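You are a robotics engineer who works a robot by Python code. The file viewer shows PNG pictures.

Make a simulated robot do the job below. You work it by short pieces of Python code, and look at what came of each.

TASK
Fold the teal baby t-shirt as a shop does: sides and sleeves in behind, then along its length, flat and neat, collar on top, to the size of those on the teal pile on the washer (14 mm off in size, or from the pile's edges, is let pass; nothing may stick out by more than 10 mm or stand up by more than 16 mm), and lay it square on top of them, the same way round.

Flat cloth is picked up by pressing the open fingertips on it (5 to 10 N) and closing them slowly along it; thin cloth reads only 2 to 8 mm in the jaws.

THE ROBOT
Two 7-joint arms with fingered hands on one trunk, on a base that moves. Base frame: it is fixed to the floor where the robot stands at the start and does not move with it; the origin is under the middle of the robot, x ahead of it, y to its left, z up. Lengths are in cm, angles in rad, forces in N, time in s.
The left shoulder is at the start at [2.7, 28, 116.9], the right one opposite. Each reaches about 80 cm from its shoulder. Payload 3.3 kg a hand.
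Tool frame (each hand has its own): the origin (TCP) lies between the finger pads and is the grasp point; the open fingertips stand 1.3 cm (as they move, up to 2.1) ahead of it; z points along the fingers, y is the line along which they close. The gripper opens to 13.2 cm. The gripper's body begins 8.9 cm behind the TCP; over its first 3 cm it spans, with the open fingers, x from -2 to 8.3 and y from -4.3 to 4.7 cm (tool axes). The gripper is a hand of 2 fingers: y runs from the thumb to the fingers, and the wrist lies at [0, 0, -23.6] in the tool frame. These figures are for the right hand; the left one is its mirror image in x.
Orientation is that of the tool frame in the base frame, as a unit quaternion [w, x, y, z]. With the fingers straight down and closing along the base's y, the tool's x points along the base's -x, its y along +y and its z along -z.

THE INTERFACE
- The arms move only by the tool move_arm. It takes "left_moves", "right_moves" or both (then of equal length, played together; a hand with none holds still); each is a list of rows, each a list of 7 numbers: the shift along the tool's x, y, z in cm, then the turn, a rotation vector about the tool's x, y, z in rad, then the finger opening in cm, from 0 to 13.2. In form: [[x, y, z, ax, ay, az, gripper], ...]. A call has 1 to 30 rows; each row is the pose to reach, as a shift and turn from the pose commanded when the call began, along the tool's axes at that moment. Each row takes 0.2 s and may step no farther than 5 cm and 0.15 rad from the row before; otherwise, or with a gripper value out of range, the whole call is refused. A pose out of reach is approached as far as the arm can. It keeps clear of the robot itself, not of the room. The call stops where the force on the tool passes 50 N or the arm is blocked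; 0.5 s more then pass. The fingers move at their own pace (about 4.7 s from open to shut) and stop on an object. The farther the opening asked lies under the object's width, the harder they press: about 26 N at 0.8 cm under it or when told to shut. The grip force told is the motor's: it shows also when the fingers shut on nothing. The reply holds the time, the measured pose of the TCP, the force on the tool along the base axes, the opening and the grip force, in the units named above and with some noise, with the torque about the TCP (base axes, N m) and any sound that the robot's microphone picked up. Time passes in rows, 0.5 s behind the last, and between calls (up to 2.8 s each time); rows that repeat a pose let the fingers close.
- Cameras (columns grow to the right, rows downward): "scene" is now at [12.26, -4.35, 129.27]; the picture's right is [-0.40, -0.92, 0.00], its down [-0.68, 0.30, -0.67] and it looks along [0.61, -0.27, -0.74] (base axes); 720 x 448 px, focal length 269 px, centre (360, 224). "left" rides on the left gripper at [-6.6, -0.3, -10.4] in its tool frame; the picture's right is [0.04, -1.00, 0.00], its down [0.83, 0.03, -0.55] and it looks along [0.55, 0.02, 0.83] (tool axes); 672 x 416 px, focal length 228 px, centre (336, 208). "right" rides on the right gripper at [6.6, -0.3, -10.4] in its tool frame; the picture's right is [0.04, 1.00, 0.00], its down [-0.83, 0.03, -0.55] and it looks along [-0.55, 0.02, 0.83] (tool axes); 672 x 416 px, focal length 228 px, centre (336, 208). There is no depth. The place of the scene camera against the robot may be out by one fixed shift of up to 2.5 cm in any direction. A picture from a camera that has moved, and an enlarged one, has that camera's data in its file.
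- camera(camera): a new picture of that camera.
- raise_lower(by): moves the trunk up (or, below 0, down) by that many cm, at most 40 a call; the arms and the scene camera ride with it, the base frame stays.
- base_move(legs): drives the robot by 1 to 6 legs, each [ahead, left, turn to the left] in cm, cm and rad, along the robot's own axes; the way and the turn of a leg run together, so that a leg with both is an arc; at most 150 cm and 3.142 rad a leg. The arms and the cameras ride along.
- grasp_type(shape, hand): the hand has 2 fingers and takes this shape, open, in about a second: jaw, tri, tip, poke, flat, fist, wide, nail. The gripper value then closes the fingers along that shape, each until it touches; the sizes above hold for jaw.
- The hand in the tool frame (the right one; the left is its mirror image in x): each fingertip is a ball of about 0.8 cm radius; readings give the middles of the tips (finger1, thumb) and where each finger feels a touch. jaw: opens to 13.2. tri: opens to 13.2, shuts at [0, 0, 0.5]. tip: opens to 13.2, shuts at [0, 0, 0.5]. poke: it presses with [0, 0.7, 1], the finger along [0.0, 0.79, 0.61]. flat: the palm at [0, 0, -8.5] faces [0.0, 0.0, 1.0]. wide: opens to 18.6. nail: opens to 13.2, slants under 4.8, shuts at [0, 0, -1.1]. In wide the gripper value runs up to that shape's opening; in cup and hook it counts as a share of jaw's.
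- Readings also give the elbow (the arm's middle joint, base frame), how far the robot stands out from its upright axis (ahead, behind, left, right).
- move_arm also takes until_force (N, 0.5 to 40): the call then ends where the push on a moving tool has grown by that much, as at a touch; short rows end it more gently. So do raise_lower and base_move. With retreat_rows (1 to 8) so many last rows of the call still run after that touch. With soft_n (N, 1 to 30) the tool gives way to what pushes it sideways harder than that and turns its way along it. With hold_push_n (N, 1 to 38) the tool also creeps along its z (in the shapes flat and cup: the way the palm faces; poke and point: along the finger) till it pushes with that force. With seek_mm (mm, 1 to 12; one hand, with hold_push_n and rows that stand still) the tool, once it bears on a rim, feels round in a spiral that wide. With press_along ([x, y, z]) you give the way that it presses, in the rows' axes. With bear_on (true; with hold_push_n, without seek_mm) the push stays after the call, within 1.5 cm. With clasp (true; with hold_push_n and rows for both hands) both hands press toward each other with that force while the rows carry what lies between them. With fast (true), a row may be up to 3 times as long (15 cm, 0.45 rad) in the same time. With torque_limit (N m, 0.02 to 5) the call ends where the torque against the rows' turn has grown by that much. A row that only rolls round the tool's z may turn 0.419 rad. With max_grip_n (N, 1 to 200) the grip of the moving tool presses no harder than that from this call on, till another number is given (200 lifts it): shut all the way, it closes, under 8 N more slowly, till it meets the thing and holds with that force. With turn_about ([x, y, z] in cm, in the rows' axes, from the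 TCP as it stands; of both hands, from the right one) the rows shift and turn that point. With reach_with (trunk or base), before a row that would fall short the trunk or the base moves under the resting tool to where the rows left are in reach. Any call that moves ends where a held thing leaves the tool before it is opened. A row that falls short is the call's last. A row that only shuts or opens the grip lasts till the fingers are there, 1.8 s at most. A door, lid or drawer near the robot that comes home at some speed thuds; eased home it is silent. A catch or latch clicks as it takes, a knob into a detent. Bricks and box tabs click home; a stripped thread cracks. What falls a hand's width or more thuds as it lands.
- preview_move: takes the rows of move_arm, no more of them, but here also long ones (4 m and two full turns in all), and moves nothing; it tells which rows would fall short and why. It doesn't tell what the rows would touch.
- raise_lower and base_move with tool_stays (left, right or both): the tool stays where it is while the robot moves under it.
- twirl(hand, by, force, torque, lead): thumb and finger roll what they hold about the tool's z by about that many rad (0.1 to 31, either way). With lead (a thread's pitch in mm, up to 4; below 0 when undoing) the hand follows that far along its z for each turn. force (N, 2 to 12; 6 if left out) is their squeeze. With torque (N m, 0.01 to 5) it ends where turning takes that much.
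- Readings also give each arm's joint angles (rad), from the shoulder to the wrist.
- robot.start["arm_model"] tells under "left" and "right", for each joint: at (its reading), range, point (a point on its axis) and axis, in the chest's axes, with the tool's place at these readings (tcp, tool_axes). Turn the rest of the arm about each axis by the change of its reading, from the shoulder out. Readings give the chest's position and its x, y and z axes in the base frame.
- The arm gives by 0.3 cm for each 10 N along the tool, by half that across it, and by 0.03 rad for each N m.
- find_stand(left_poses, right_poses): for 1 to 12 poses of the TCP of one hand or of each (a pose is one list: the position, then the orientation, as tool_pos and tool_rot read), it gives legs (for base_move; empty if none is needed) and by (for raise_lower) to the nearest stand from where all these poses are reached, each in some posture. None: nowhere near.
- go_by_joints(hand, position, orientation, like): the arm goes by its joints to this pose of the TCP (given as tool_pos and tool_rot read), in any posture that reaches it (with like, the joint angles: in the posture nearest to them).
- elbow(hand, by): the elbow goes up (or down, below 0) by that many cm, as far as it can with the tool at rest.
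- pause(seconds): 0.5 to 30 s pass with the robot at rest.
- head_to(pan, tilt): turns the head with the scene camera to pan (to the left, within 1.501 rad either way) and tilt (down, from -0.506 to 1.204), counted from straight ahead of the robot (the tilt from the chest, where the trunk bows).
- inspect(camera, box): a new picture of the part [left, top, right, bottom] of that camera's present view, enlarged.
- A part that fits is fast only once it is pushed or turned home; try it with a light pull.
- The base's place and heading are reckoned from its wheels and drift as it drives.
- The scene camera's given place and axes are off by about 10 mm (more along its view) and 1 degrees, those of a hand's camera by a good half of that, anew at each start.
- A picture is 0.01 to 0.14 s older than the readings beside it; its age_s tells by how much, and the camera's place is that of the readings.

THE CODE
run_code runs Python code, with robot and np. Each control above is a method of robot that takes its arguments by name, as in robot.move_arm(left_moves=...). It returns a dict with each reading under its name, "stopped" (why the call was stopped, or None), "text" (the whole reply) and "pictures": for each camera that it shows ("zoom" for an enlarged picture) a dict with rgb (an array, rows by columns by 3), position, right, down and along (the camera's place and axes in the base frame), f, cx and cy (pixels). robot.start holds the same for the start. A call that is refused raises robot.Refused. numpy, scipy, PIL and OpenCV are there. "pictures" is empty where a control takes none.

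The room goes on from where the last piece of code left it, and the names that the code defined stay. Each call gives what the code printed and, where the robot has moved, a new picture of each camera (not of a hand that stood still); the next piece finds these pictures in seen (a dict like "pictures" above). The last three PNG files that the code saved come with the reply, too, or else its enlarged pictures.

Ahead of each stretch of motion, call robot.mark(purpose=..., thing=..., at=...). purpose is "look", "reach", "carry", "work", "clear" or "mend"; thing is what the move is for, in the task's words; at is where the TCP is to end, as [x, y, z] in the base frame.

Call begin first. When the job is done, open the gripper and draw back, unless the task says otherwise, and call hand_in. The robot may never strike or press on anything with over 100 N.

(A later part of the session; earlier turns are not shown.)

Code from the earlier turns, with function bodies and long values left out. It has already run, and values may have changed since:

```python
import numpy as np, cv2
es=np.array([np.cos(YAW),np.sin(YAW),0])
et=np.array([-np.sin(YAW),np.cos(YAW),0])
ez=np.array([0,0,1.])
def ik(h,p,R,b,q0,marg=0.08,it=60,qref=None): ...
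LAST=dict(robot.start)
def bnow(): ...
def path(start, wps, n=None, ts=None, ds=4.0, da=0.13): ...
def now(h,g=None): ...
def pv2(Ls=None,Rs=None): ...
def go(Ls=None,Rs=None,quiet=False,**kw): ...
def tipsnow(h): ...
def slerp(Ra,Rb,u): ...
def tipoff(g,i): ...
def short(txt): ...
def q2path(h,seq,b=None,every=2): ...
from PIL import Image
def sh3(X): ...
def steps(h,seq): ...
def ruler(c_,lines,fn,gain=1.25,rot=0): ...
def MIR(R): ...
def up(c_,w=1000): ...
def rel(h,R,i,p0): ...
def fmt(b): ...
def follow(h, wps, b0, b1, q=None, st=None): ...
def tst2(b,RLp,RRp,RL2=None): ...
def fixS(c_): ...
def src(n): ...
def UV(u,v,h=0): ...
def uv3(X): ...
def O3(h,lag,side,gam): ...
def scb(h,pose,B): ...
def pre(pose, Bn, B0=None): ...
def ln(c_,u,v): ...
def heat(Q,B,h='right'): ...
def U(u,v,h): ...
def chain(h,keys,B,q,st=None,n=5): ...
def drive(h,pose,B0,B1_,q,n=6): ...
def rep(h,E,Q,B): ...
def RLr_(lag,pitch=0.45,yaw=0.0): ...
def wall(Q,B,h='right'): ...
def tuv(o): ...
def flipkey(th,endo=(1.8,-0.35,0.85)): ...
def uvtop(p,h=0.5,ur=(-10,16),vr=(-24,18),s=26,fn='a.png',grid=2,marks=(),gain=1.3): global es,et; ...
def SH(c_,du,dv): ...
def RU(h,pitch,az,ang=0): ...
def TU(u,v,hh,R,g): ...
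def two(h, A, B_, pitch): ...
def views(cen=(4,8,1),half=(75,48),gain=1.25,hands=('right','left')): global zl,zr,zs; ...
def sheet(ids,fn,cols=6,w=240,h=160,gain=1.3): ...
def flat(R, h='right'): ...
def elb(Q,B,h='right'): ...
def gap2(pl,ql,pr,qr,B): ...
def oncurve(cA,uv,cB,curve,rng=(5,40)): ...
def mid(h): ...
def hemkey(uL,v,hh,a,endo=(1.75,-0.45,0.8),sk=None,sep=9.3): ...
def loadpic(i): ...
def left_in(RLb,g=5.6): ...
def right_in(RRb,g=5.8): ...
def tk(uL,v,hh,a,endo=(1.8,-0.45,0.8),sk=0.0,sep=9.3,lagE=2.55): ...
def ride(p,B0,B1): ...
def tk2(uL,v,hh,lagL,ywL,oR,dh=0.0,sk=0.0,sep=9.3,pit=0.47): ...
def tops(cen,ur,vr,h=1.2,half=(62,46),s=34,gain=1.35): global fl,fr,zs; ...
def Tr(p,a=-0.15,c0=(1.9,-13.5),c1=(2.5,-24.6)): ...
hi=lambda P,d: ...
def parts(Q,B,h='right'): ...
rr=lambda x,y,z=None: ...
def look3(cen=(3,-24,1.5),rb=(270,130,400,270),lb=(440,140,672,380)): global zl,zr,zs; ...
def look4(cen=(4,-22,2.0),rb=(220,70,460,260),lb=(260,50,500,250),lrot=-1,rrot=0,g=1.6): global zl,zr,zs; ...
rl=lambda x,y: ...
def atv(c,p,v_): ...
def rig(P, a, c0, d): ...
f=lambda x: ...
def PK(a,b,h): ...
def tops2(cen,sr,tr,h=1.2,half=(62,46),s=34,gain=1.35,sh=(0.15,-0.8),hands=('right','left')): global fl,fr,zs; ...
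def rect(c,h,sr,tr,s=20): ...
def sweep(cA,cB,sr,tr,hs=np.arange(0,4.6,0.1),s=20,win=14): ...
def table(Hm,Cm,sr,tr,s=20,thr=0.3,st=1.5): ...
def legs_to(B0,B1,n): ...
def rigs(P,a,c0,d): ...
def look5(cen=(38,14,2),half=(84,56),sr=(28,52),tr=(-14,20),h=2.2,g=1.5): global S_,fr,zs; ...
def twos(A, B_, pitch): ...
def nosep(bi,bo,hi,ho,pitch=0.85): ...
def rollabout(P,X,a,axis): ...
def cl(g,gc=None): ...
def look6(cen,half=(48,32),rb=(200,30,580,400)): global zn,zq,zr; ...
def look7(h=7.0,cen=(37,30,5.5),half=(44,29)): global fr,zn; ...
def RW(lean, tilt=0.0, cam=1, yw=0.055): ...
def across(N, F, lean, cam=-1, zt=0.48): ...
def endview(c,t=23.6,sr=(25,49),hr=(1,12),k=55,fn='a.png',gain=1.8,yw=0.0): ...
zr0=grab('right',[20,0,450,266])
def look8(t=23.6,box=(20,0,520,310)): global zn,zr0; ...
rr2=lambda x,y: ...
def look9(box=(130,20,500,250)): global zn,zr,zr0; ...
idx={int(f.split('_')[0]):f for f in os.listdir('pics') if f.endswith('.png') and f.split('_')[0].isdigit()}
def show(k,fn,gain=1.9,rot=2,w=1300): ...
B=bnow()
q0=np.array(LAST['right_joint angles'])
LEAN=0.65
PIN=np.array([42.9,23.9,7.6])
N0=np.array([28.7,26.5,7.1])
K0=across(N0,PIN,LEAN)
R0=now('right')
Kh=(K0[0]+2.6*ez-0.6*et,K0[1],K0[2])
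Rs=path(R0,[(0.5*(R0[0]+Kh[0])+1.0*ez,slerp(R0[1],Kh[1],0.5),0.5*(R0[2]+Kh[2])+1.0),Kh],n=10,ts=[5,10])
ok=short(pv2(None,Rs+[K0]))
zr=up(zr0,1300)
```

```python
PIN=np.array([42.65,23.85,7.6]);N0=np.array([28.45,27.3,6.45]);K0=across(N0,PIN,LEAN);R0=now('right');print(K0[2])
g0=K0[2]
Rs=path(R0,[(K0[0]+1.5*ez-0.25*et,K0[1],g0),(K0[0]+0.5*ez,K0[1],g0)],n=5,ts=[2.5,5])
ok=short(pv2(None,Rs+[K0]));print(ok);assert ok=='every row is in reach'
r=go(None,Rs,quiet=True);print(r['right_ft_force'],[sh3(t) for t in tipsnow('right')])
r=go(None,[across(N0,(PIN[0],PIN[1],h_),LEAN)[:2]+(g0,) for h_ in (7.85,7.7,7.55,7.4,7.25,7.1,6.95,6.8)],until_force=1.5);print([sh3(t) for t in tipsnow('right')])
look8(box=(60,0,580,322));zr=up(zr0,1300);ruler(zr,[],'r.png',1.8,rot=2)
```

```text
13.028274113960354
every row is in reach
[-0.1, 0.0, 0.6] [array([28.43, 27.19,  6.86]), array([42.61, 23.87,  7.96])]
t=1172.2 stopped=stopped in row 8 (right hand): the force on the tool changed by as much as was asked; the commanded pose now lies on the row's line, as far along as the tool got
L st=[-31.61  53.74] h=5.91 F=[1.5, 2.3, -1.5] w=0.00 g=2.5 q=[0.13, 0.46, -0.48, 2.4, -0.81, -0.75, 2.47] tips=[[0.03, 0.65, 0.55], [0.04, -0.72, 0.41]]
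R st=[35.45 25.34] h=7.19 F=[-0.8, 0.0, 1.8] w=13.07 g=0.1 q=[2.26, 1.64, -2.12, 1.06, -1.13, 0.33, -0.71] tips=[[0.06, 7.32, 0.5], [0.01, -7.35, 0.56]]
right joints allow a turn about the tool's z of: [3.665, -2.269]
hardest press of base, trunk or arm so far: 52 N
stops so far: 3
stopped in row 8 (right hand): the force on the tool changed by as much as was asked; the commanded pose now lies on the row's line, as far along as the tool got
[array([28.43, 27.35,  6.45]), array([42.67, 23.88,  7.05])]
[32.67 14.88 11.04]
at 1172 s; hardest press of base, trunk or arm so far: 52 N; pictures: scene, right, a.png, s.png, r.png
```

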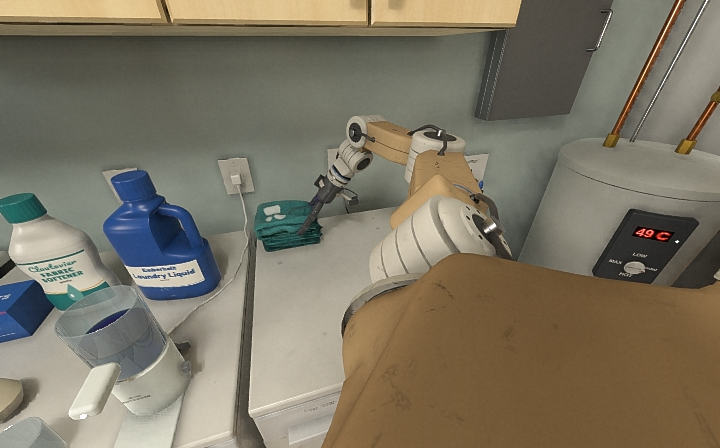

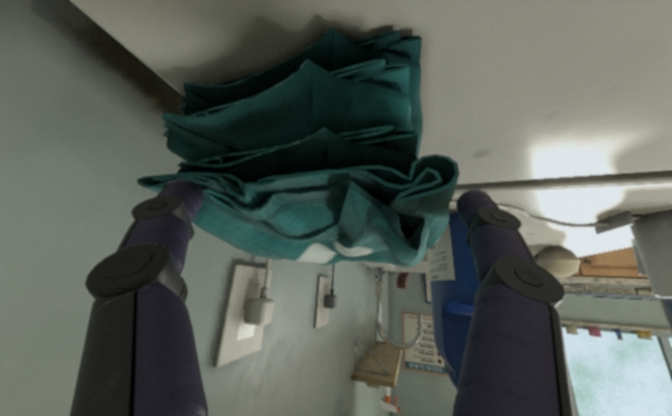

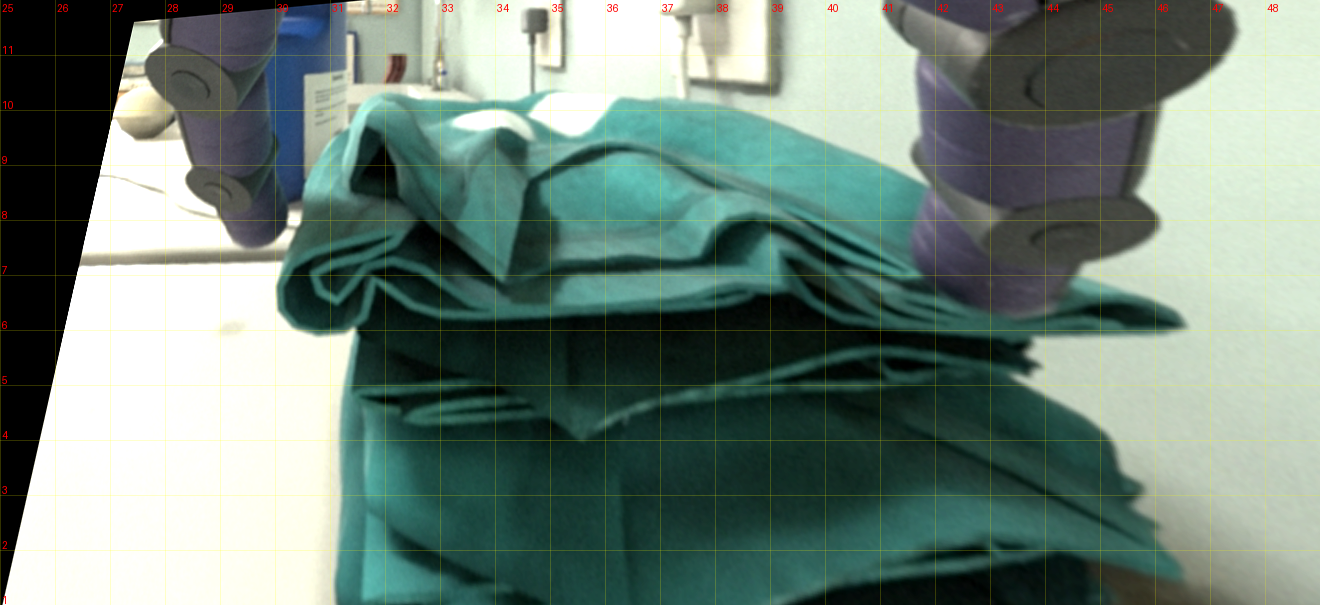

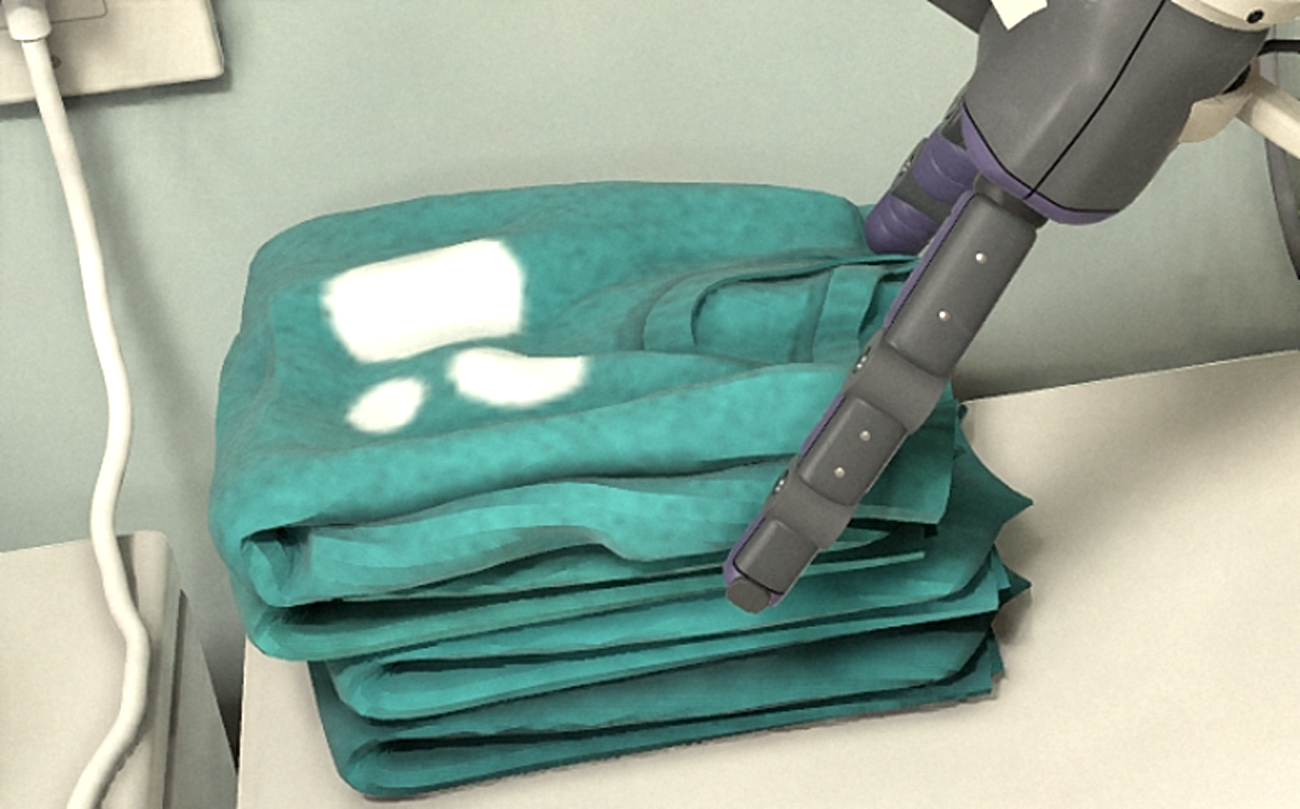

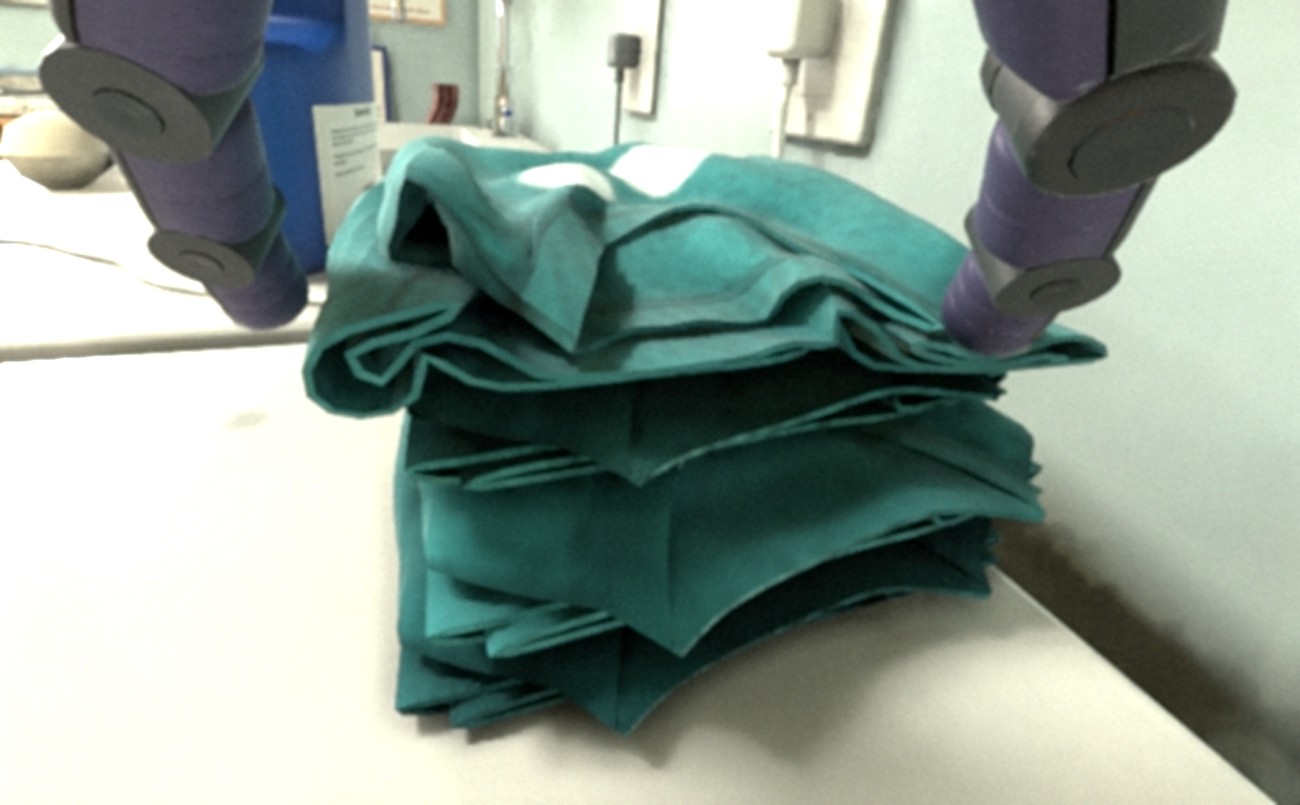

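```python
PIN=np.array([42.66,23.87,7.08])
def pushrows(prev,pts,PIN,LEAN,tn):
    Rs=[]
    for s_,h_ in pts:
        P=across((s_,tn,h_),PIN,LEAN);Rs+=[(0.5*(prev[0]+P[0]),slerp(prev[1],P[1],0.5),P[2]),P];prev=P
    return Rs
Rs=pushrows(across((28.45,27.33,6.45),PIN,LEAN),[(28.82,6.5),(29.19,6.6),(29.56,6.78),(29.93,6.97),(30.3,7.12)],PIN,LEAN,27.33)
ok=short(pv2(None,Rs));print(ok,[round(P[2],2) for P in Rs]);assert ok=='every row is in reach'
robot.mark(purpose='work',thing='folded teal baby t-shirt (tuck the near side in)',at=[float(x) for x in Rs[-1][0]])
r=go(None,Rs);print([sh3(t) for t in tipsnow('right')])
look8(box=(60,0,580,322));zr=up(zr0,1300);ruler(zr,[],'r.png',1.8,rot=2)
```

```text
every row is in reach [12.65, 12.65, 12.29, 12.29, 11.92, 11.92, 11.56, 11.56, 11.21, 11.21]
t=1174.7 stopped=None
L st=[-31.61  53.75] h=5.91 F=[1.6, 2.4, -1.3] w=0.00 g=3.2 q=[0.13, 0.46, -0.48, 2.4, -0.81, -0.75, 2.47] tips=[[0.03, 0.65, 0.55], [0.04, -0.72, 0.41]]
R st=[36.38 25.35] h=7.42 F=[-0.9, 0.1, 1.5] w=11.17 g=0.0 q=[2.21, 1.55, -2.15, 0.93, -1.11, 0.44, -0.69] tips=[[0.0, 6.41, 0.49], [0.01, -6.69, 0.38]]
right joints allow a turn about the tool's z of: [3.665, -2.269]
hardest press of base, trunk or arm so far: 52 N
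stops so far: 3
[array([30.28, 27.34,  7.05]), array([42.89, 23.78,  7.09])]
[33.53 14.95 11.41]
at 1175 s; hardest press of base, trunk or arm so far: 52 N; pictures: scene, right, a.png, s.png, r.png
```

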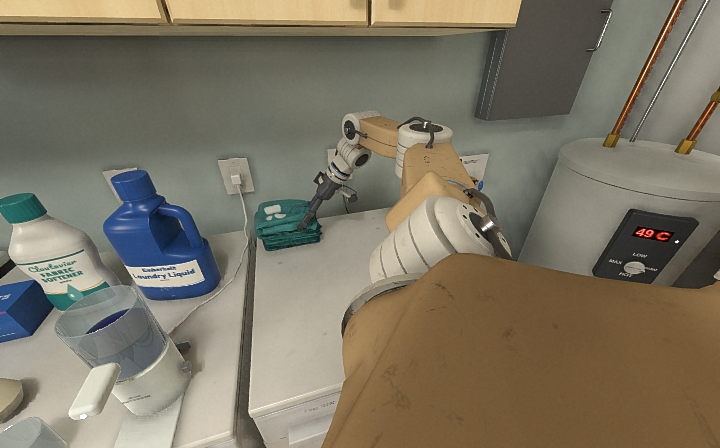

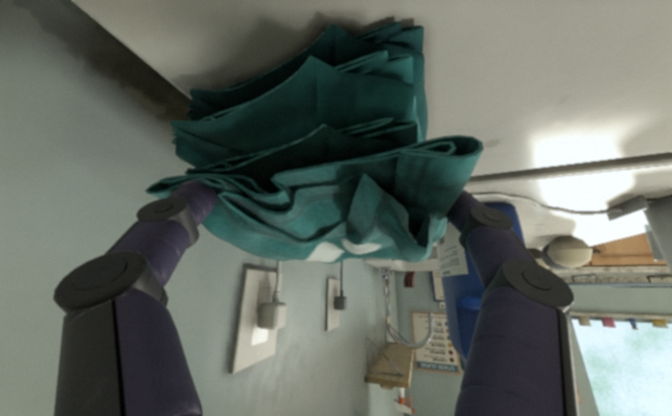

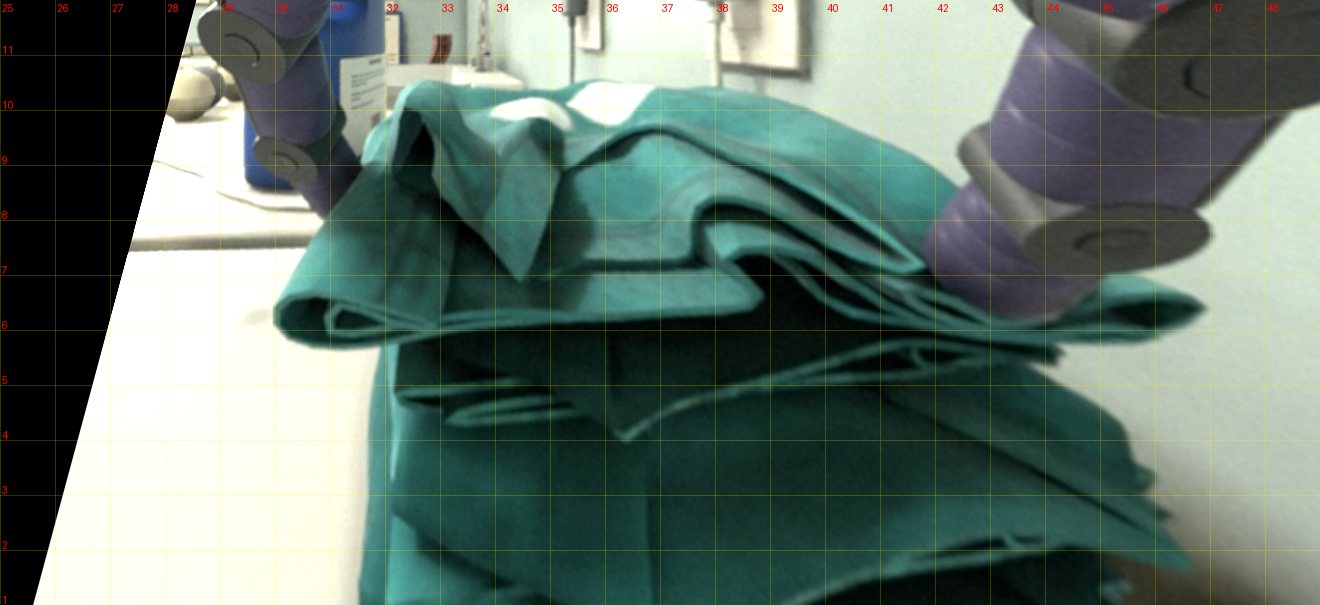

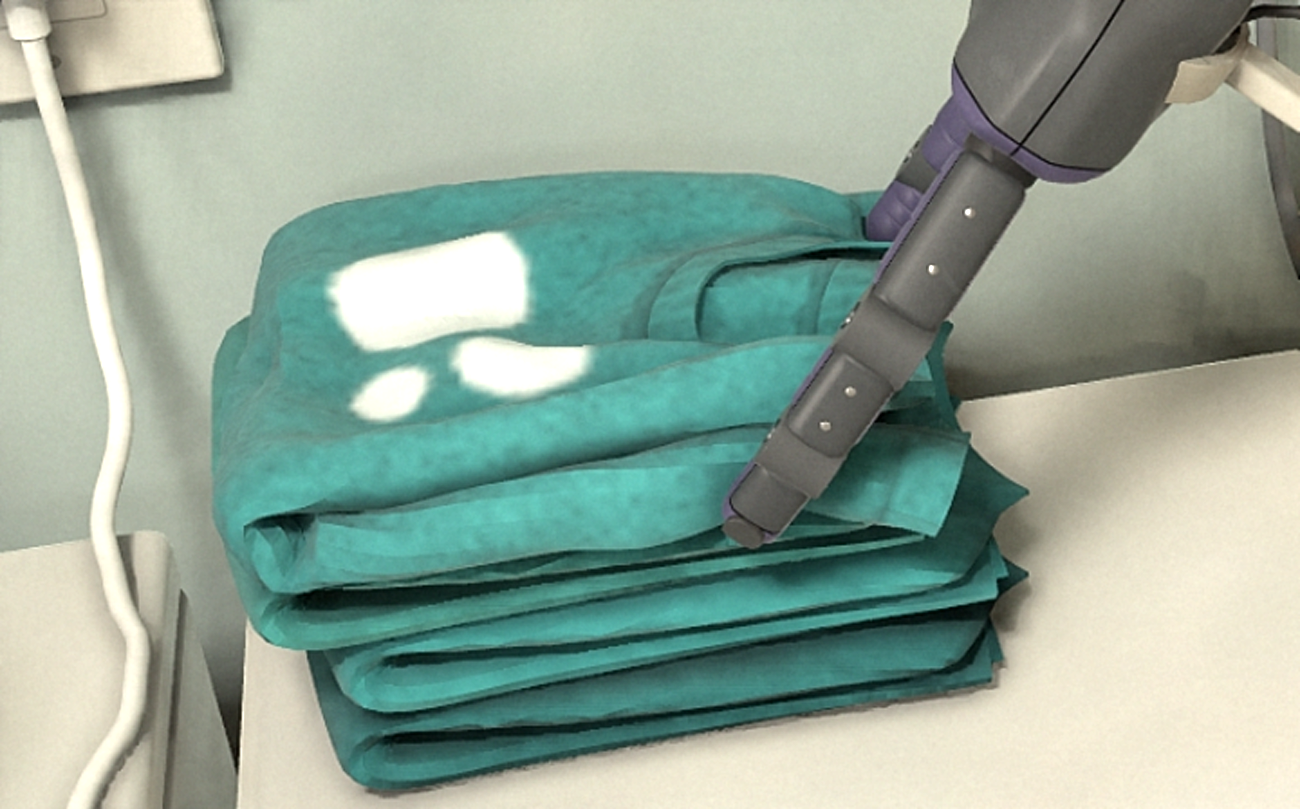

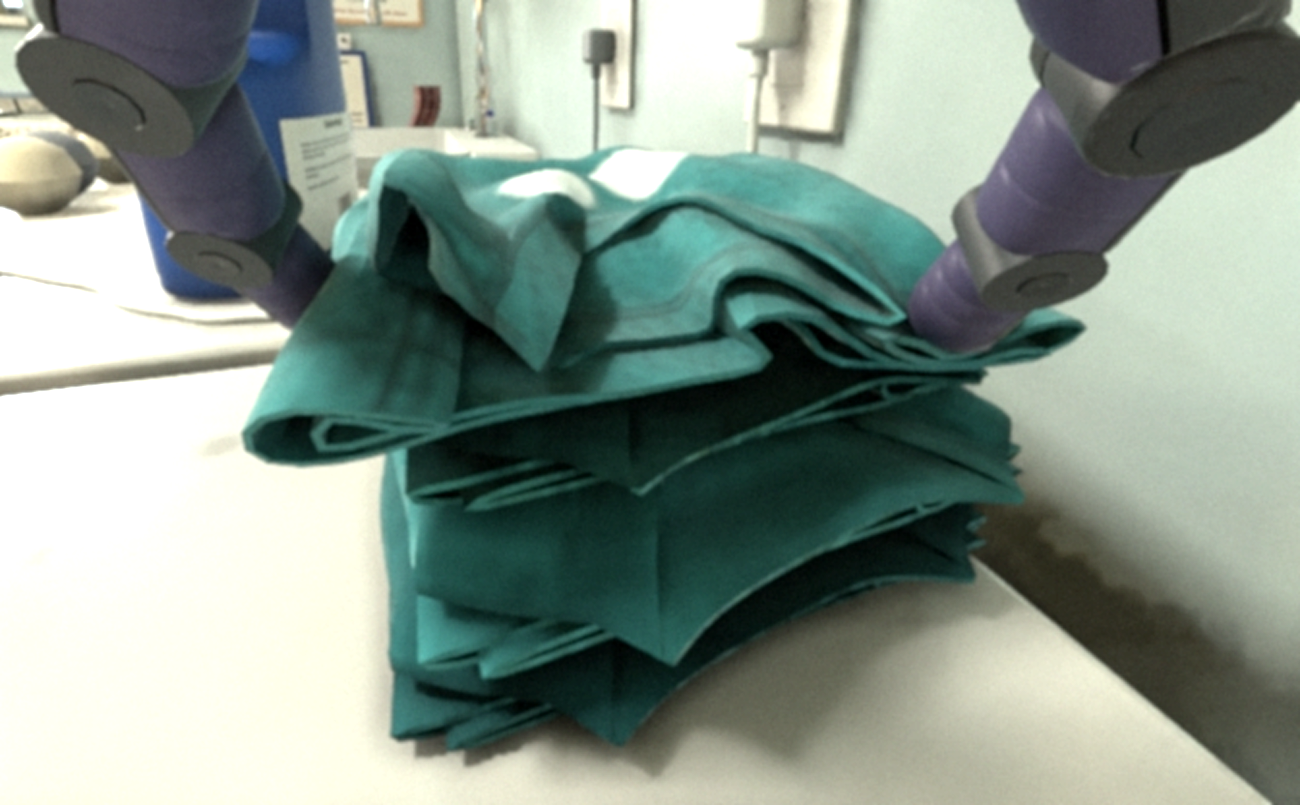

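```python
def seq2(pairs,LEAN,prev,rep=2):
    Rs=[]
    for N,F in pairs:
        P=across(N,F,LEAN)
        Rs+=[(prev[0]+(P[0]-prev[0])*(k+1)/rep,slerp(prev[1],P[1],(k+1)/rep),P[2]) for k in range(rep)];prev=P
    return Rs
Na=np.array([30.3,27.33,7.12]);Fa=np.array([42.66,23.87,7.08]);Nb=np.array([30.5,25.9,7.15]);Fb=np.array([41.85,23.87,7.08])
Rs=seq2([(Na+(Nb-Na)*u,Fa+(Fb-Fa)*u) for u in (0.3,0.64,1.0)],LEAN,across(Na,Fa,LEAN),rep=3)
Kend=across((30.9,25.0,7.3),(41.5,23.87,7.08),LEAN)
ok=short(pv2(None,Rs+[Kend]));print(ok,[round(P[2],2) for P in Rs],q2path('right',Rs+[Kend])[-2:].round(2));assert ok=='every row is in reach'
r=go(None,Rs);print([sh3(t) for t in tipsnow('right')])
look8(box=(60,0,580,322));zr=up(zr0,1300);ruler(zr,[],'r.png',1.8,rot=2)
```

```text
every row is in reach [10.8, 10.8, 10.8, 10.36, 10.36, 10.36, 9.9, 9.9, 9.9] [[ 2.14  1.47 -2.24  0.77 -1.08  0.65 -0.81]
 [ 2.03  1.36 -2.34  0.58 -1.04  0.91 -0.87]]
t=1177.0 stopped=None
L st=[-31.62  53.74] h=5.91 F=[1.3, 2.5, -1.4] w=0.10 g=2.9 q=[0.13, 0.46, -0.48, 2.4, -0.81, -0.75, 2.47] tips=[[0.03, 0.65, 0.55], [0.04, -0.72, 0.41]]
R st=[36.19 24.55] h=7.61 F=[0.7, 0.3, 2.3] w=8.51 g=3.0 q=[2.17, 1.49, -2.2, 0.78, -1.14, 0.61, -0.84] tips=[[0.0, 4.36, 0.59], [0.03, -5.09, 0.64]]
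right joints allow a turn about the tool's z of: [4.189, -2.094]
hardest press of base, trunk or arm so far: 52 N
stops so far: 3
[array([31.97, 25.68,  7.16]), array([41.27, 24.01,  7.06])]
[34.3  13.91 11.48]
at 1178 s; hardest press of base, trunk or arm so far: 52 N; pictures: scene, right, a.png, s.png, r.png
```

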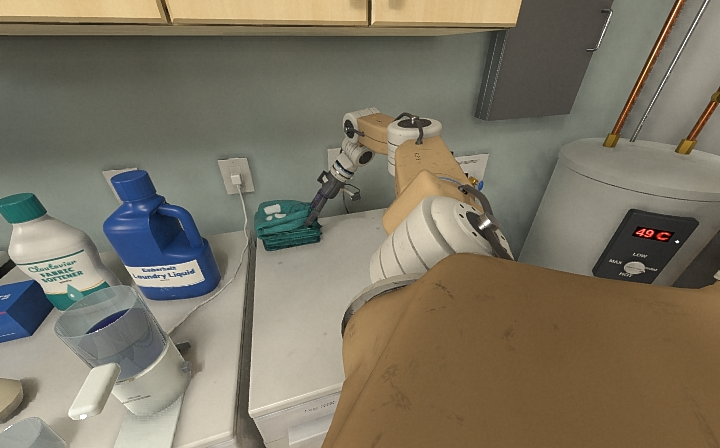

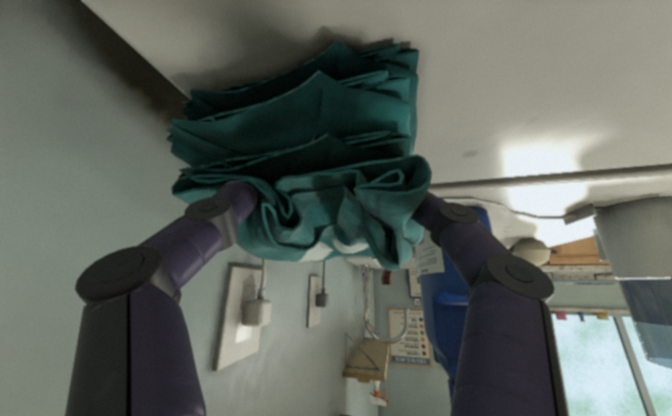

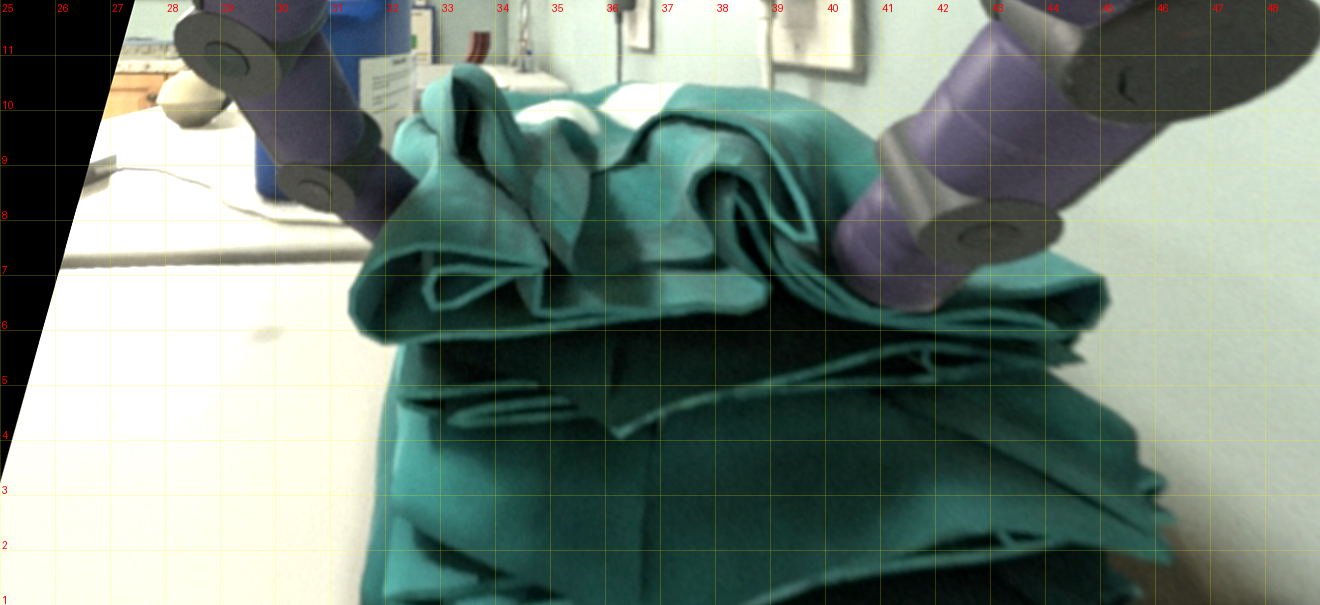

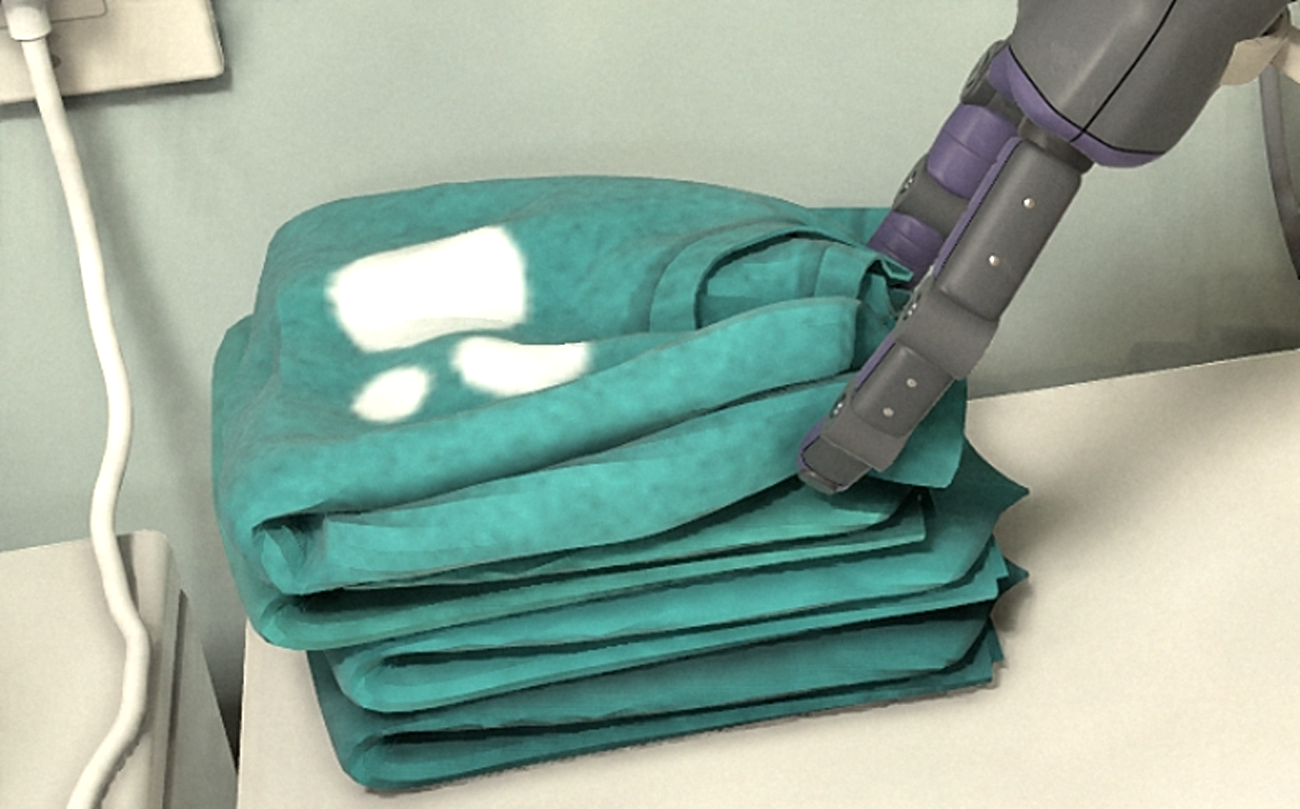

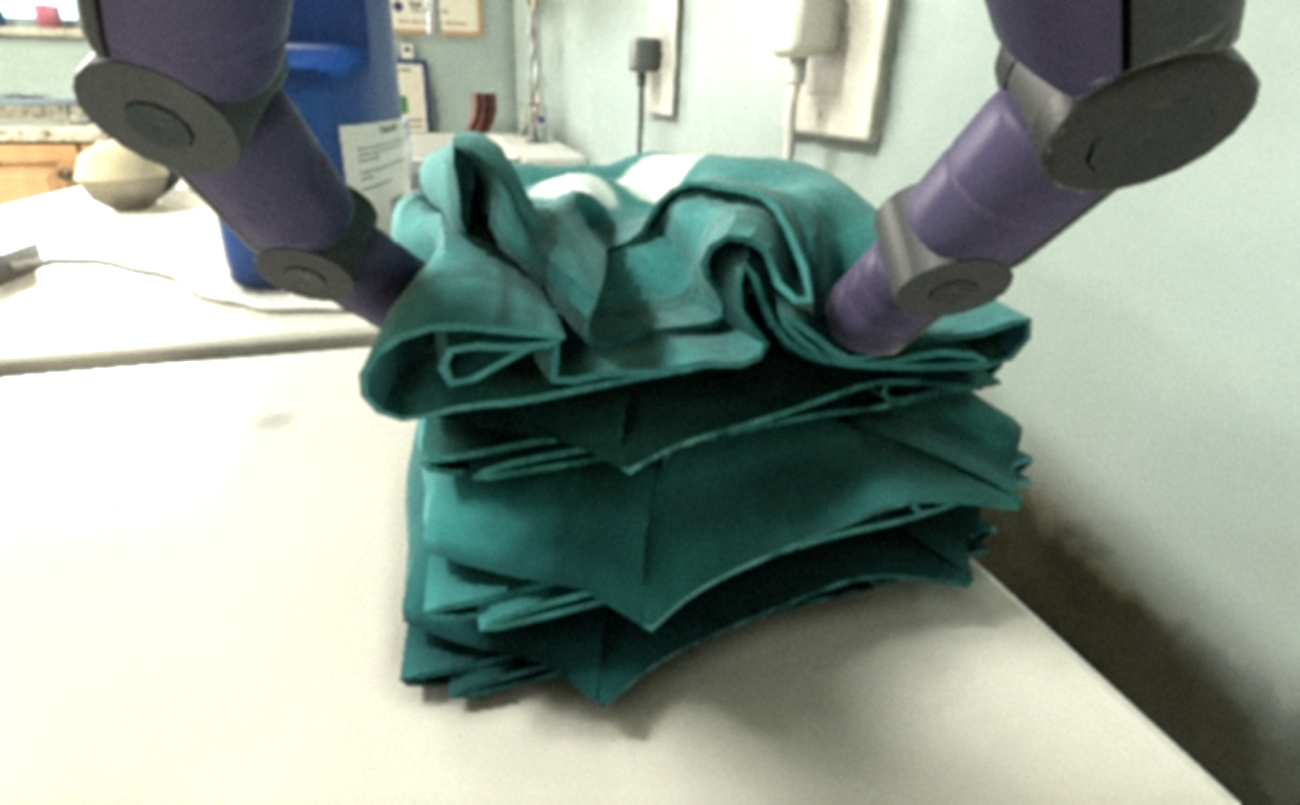

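```python
R0=now('right');print(R0[2])
Rs=[(R0[0]+0.05*k*es+0.02*k*ez,R0[1],g_) for k,g_ in enumerate((10.3,10.3,10.3,10.3))]
robot.mark(purpose='clear',thing='folded teal baby t-shirt (hem end)',at=[float(x) for x in Rs[-1][0]])
r=go(None,Rs);print([sh3(t) for t in tipsnow('right')])
look8(box=(60,0,580,322));zr=up(zr0,1300);ruler(zr,[],'r.png',1.8,rot=2)
```

```text
8.51
t=1180.3 stopped=None
L st=[-31.61  53.74] h=5.92 F=[1.3, 2.4, -1.3] w=0.00 g=3.3 q=[0.13, 0.46, -0.48, 2.4, -0.81, -0.75, 2.47] tips=[[0.03, 0.65, 0.55], [0.04, -0.72, 0.41]]
R st=[36.25 24.56] h=7.57 F=[0.4, 0.1, 1.6] w=8.44 g=0.8 q=[2.16, 1.48, -2.2, 0.77, -1.13, 0.61, -0.84] tips=[[0.01, 4.85, 0.67], [-0.08, -5.06, 0.47]]
right joints allow a turn about the tool's z of: [4.189, -2.094]
hardest press of base, trunk or arm so far: 52 N
stops so far: 3
[array([31.54, 25.81,  7.06]), array([41.29, 24.  ,  7.22])]
[34.35 13.92 11.46]
at 1180 s; hardest press of base, trunk or arm so far: 52 N; pictures: scene, right, a.png, s.png, r.png
```

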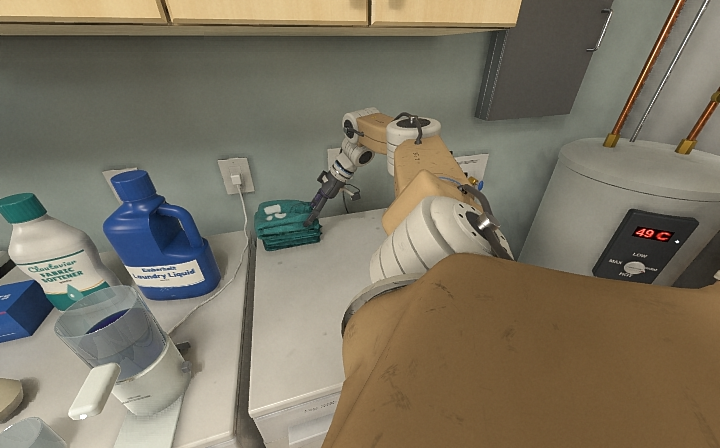

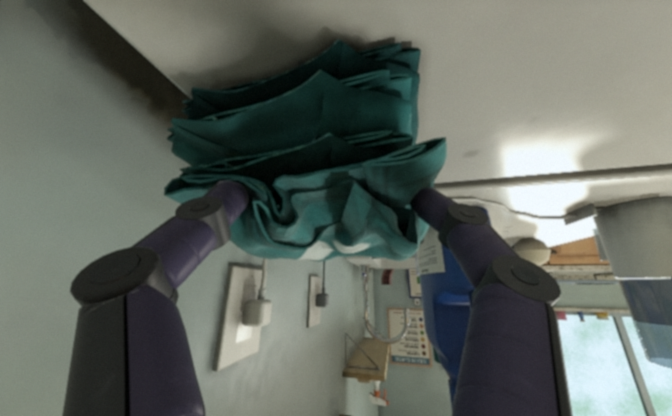

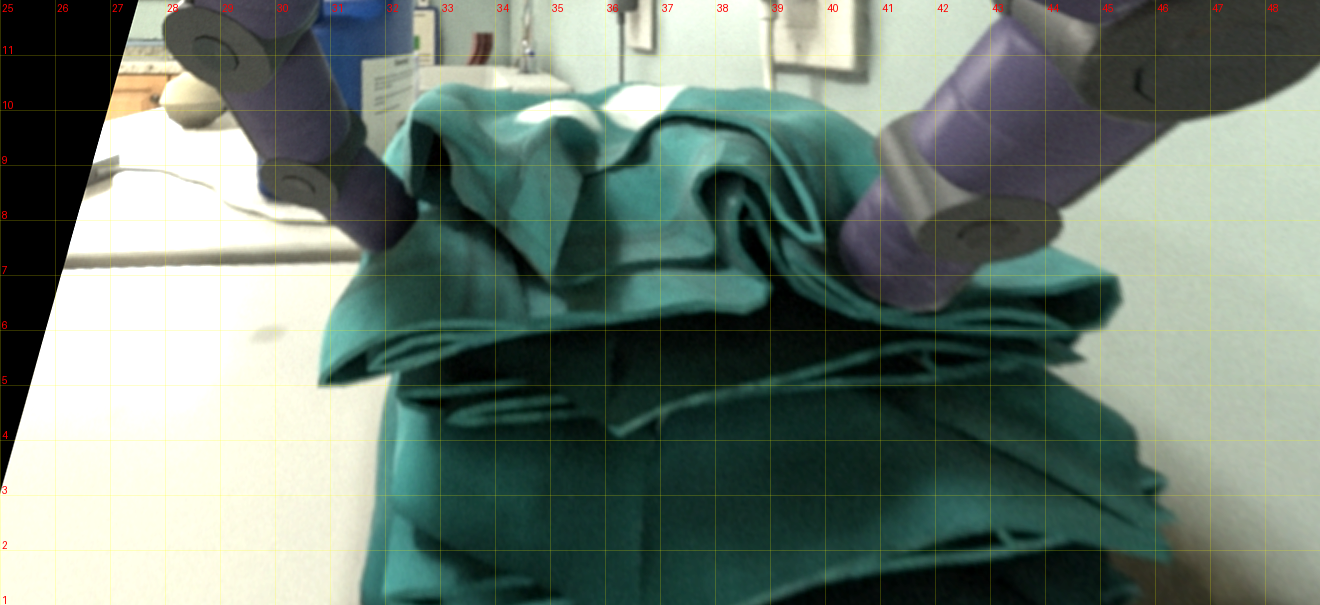

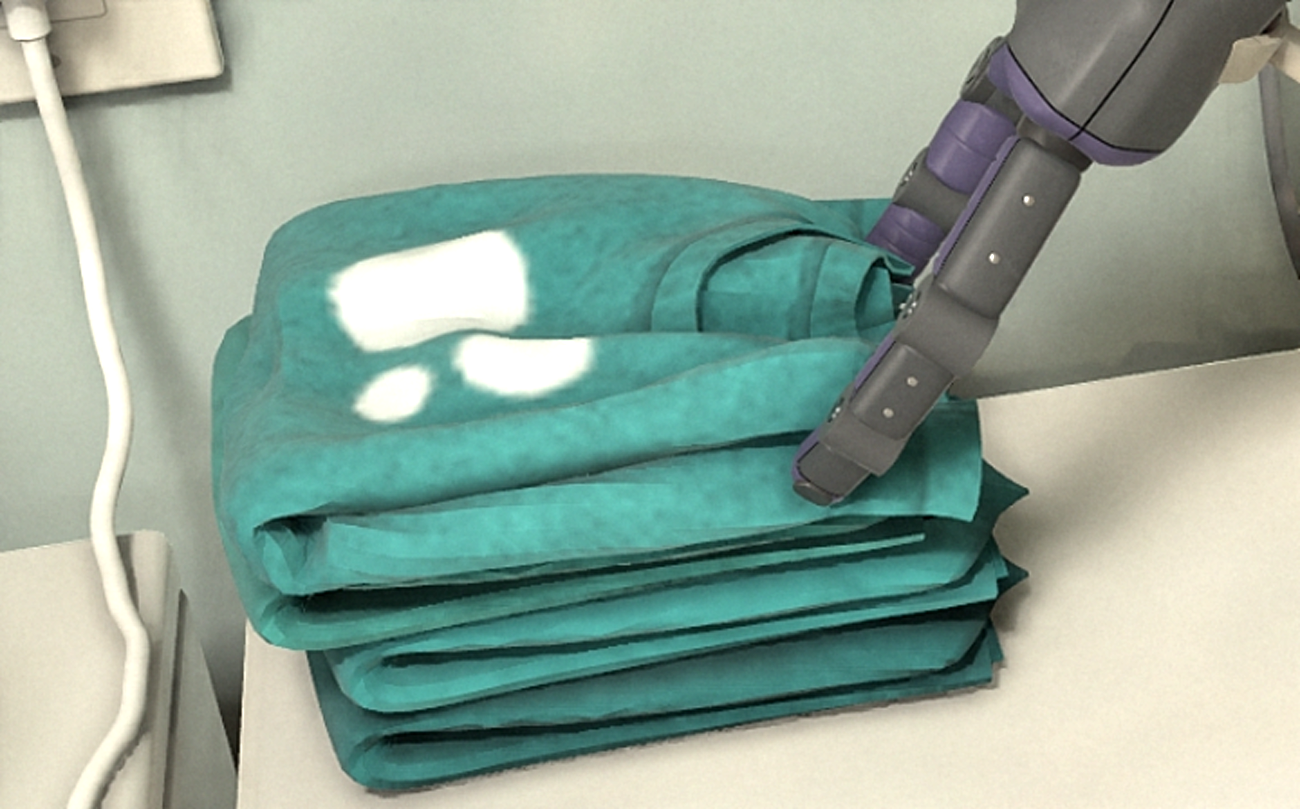

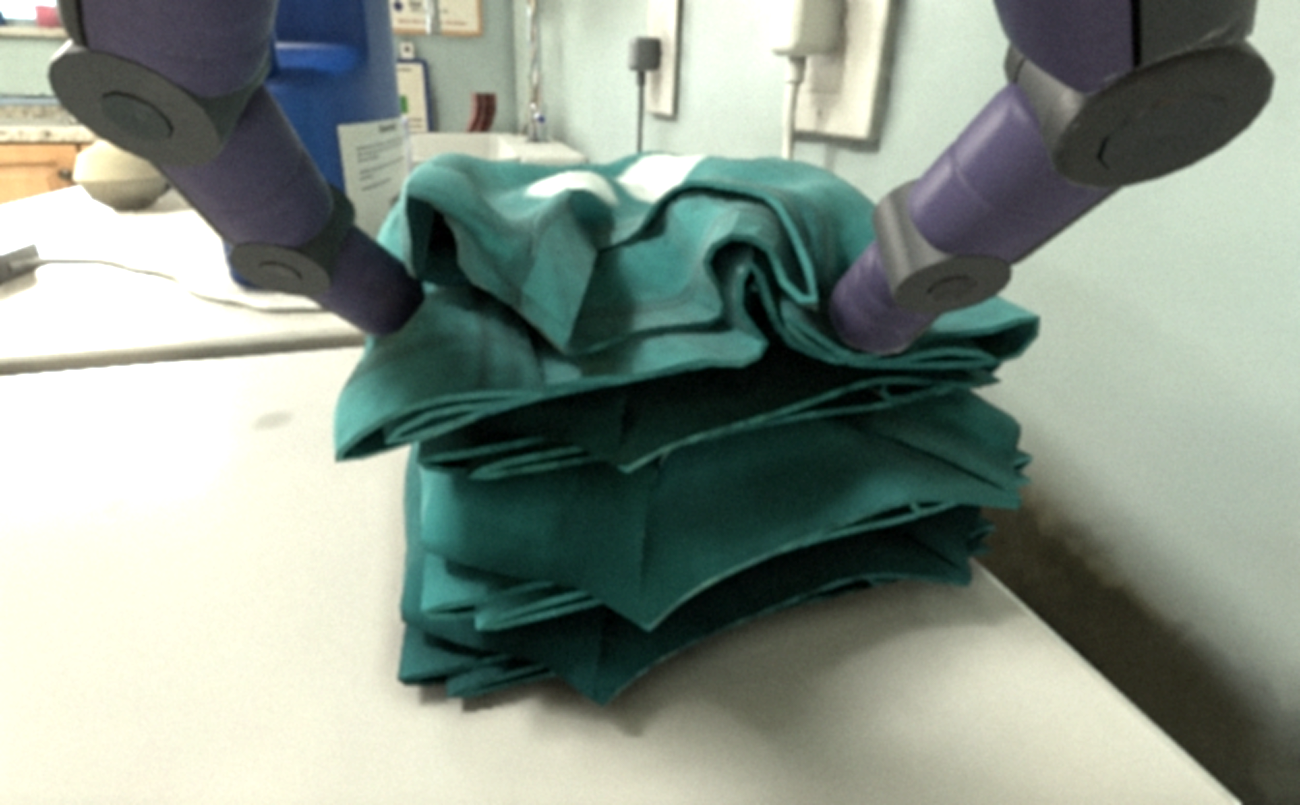

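```python
R0=now('right')
Rs=[(R0[0]+d*es,R0[1],10.3) for d in (0.15,0.3,0.45,0.6,0.75,0.9,1.0)]
ok=short(pv2(None,Rs));print(ok,q2path('right',Rs)[-1].round(2));assert ok=='every row is in reach'
robot.mark(purpose='work',thing='folded teal baby t-shirt (smooth the hem end)',at=[float(x) for x in Rs[-1][0]])
r=go(None,Rs);print([sh3(t) for t in tipsnow('right')])
look8(box=(60,0,580,322));zr=up(zr0,1300);ruler(zr,[],'r.png',1.8,rot=2)
```

```text
every row is in reach [ 2.05  1.4  -2.26  0.66 -1.02  0.78 -0.79]
t=1181.9 stopped=None
L st=[-31.62  53.75] h=5.91 F=[1.3, 2.4, -1.3] w=0.11 g=3.1 q=[0.13, 0.46, -0.48, 2.4, -0.81, -0.75, 2.47] tips=[[0.03, 0.65, 0.55], [0.04, -0.72, 0.41]]
R st=[37.19 24.49] h=7.59 F=[-1.2, 0.5, 1.6] w=8.15 g=0.7 q=[2.09, 1.41, -2.25, 0.66, -1.08, 0.74, -0.83] tips=[[-0.03, 4.71, 0.55], [0.03, -4.83, 0.49]]
right joints allow a turn about the tool's z of: [4.014, -2.269]
hardest press of base, trunk or arm so far: 52 N
stops so far: 3
[array([32.62, 25.67,  7.2 ]), array([41.99, 23.9 ,  7.15])]
[35.31 13.85 11.47]
at 1182 s; hardest press of base, trunk or arm so far: 52 N; pictures: scene, right, a.png, s.png, r.png
```

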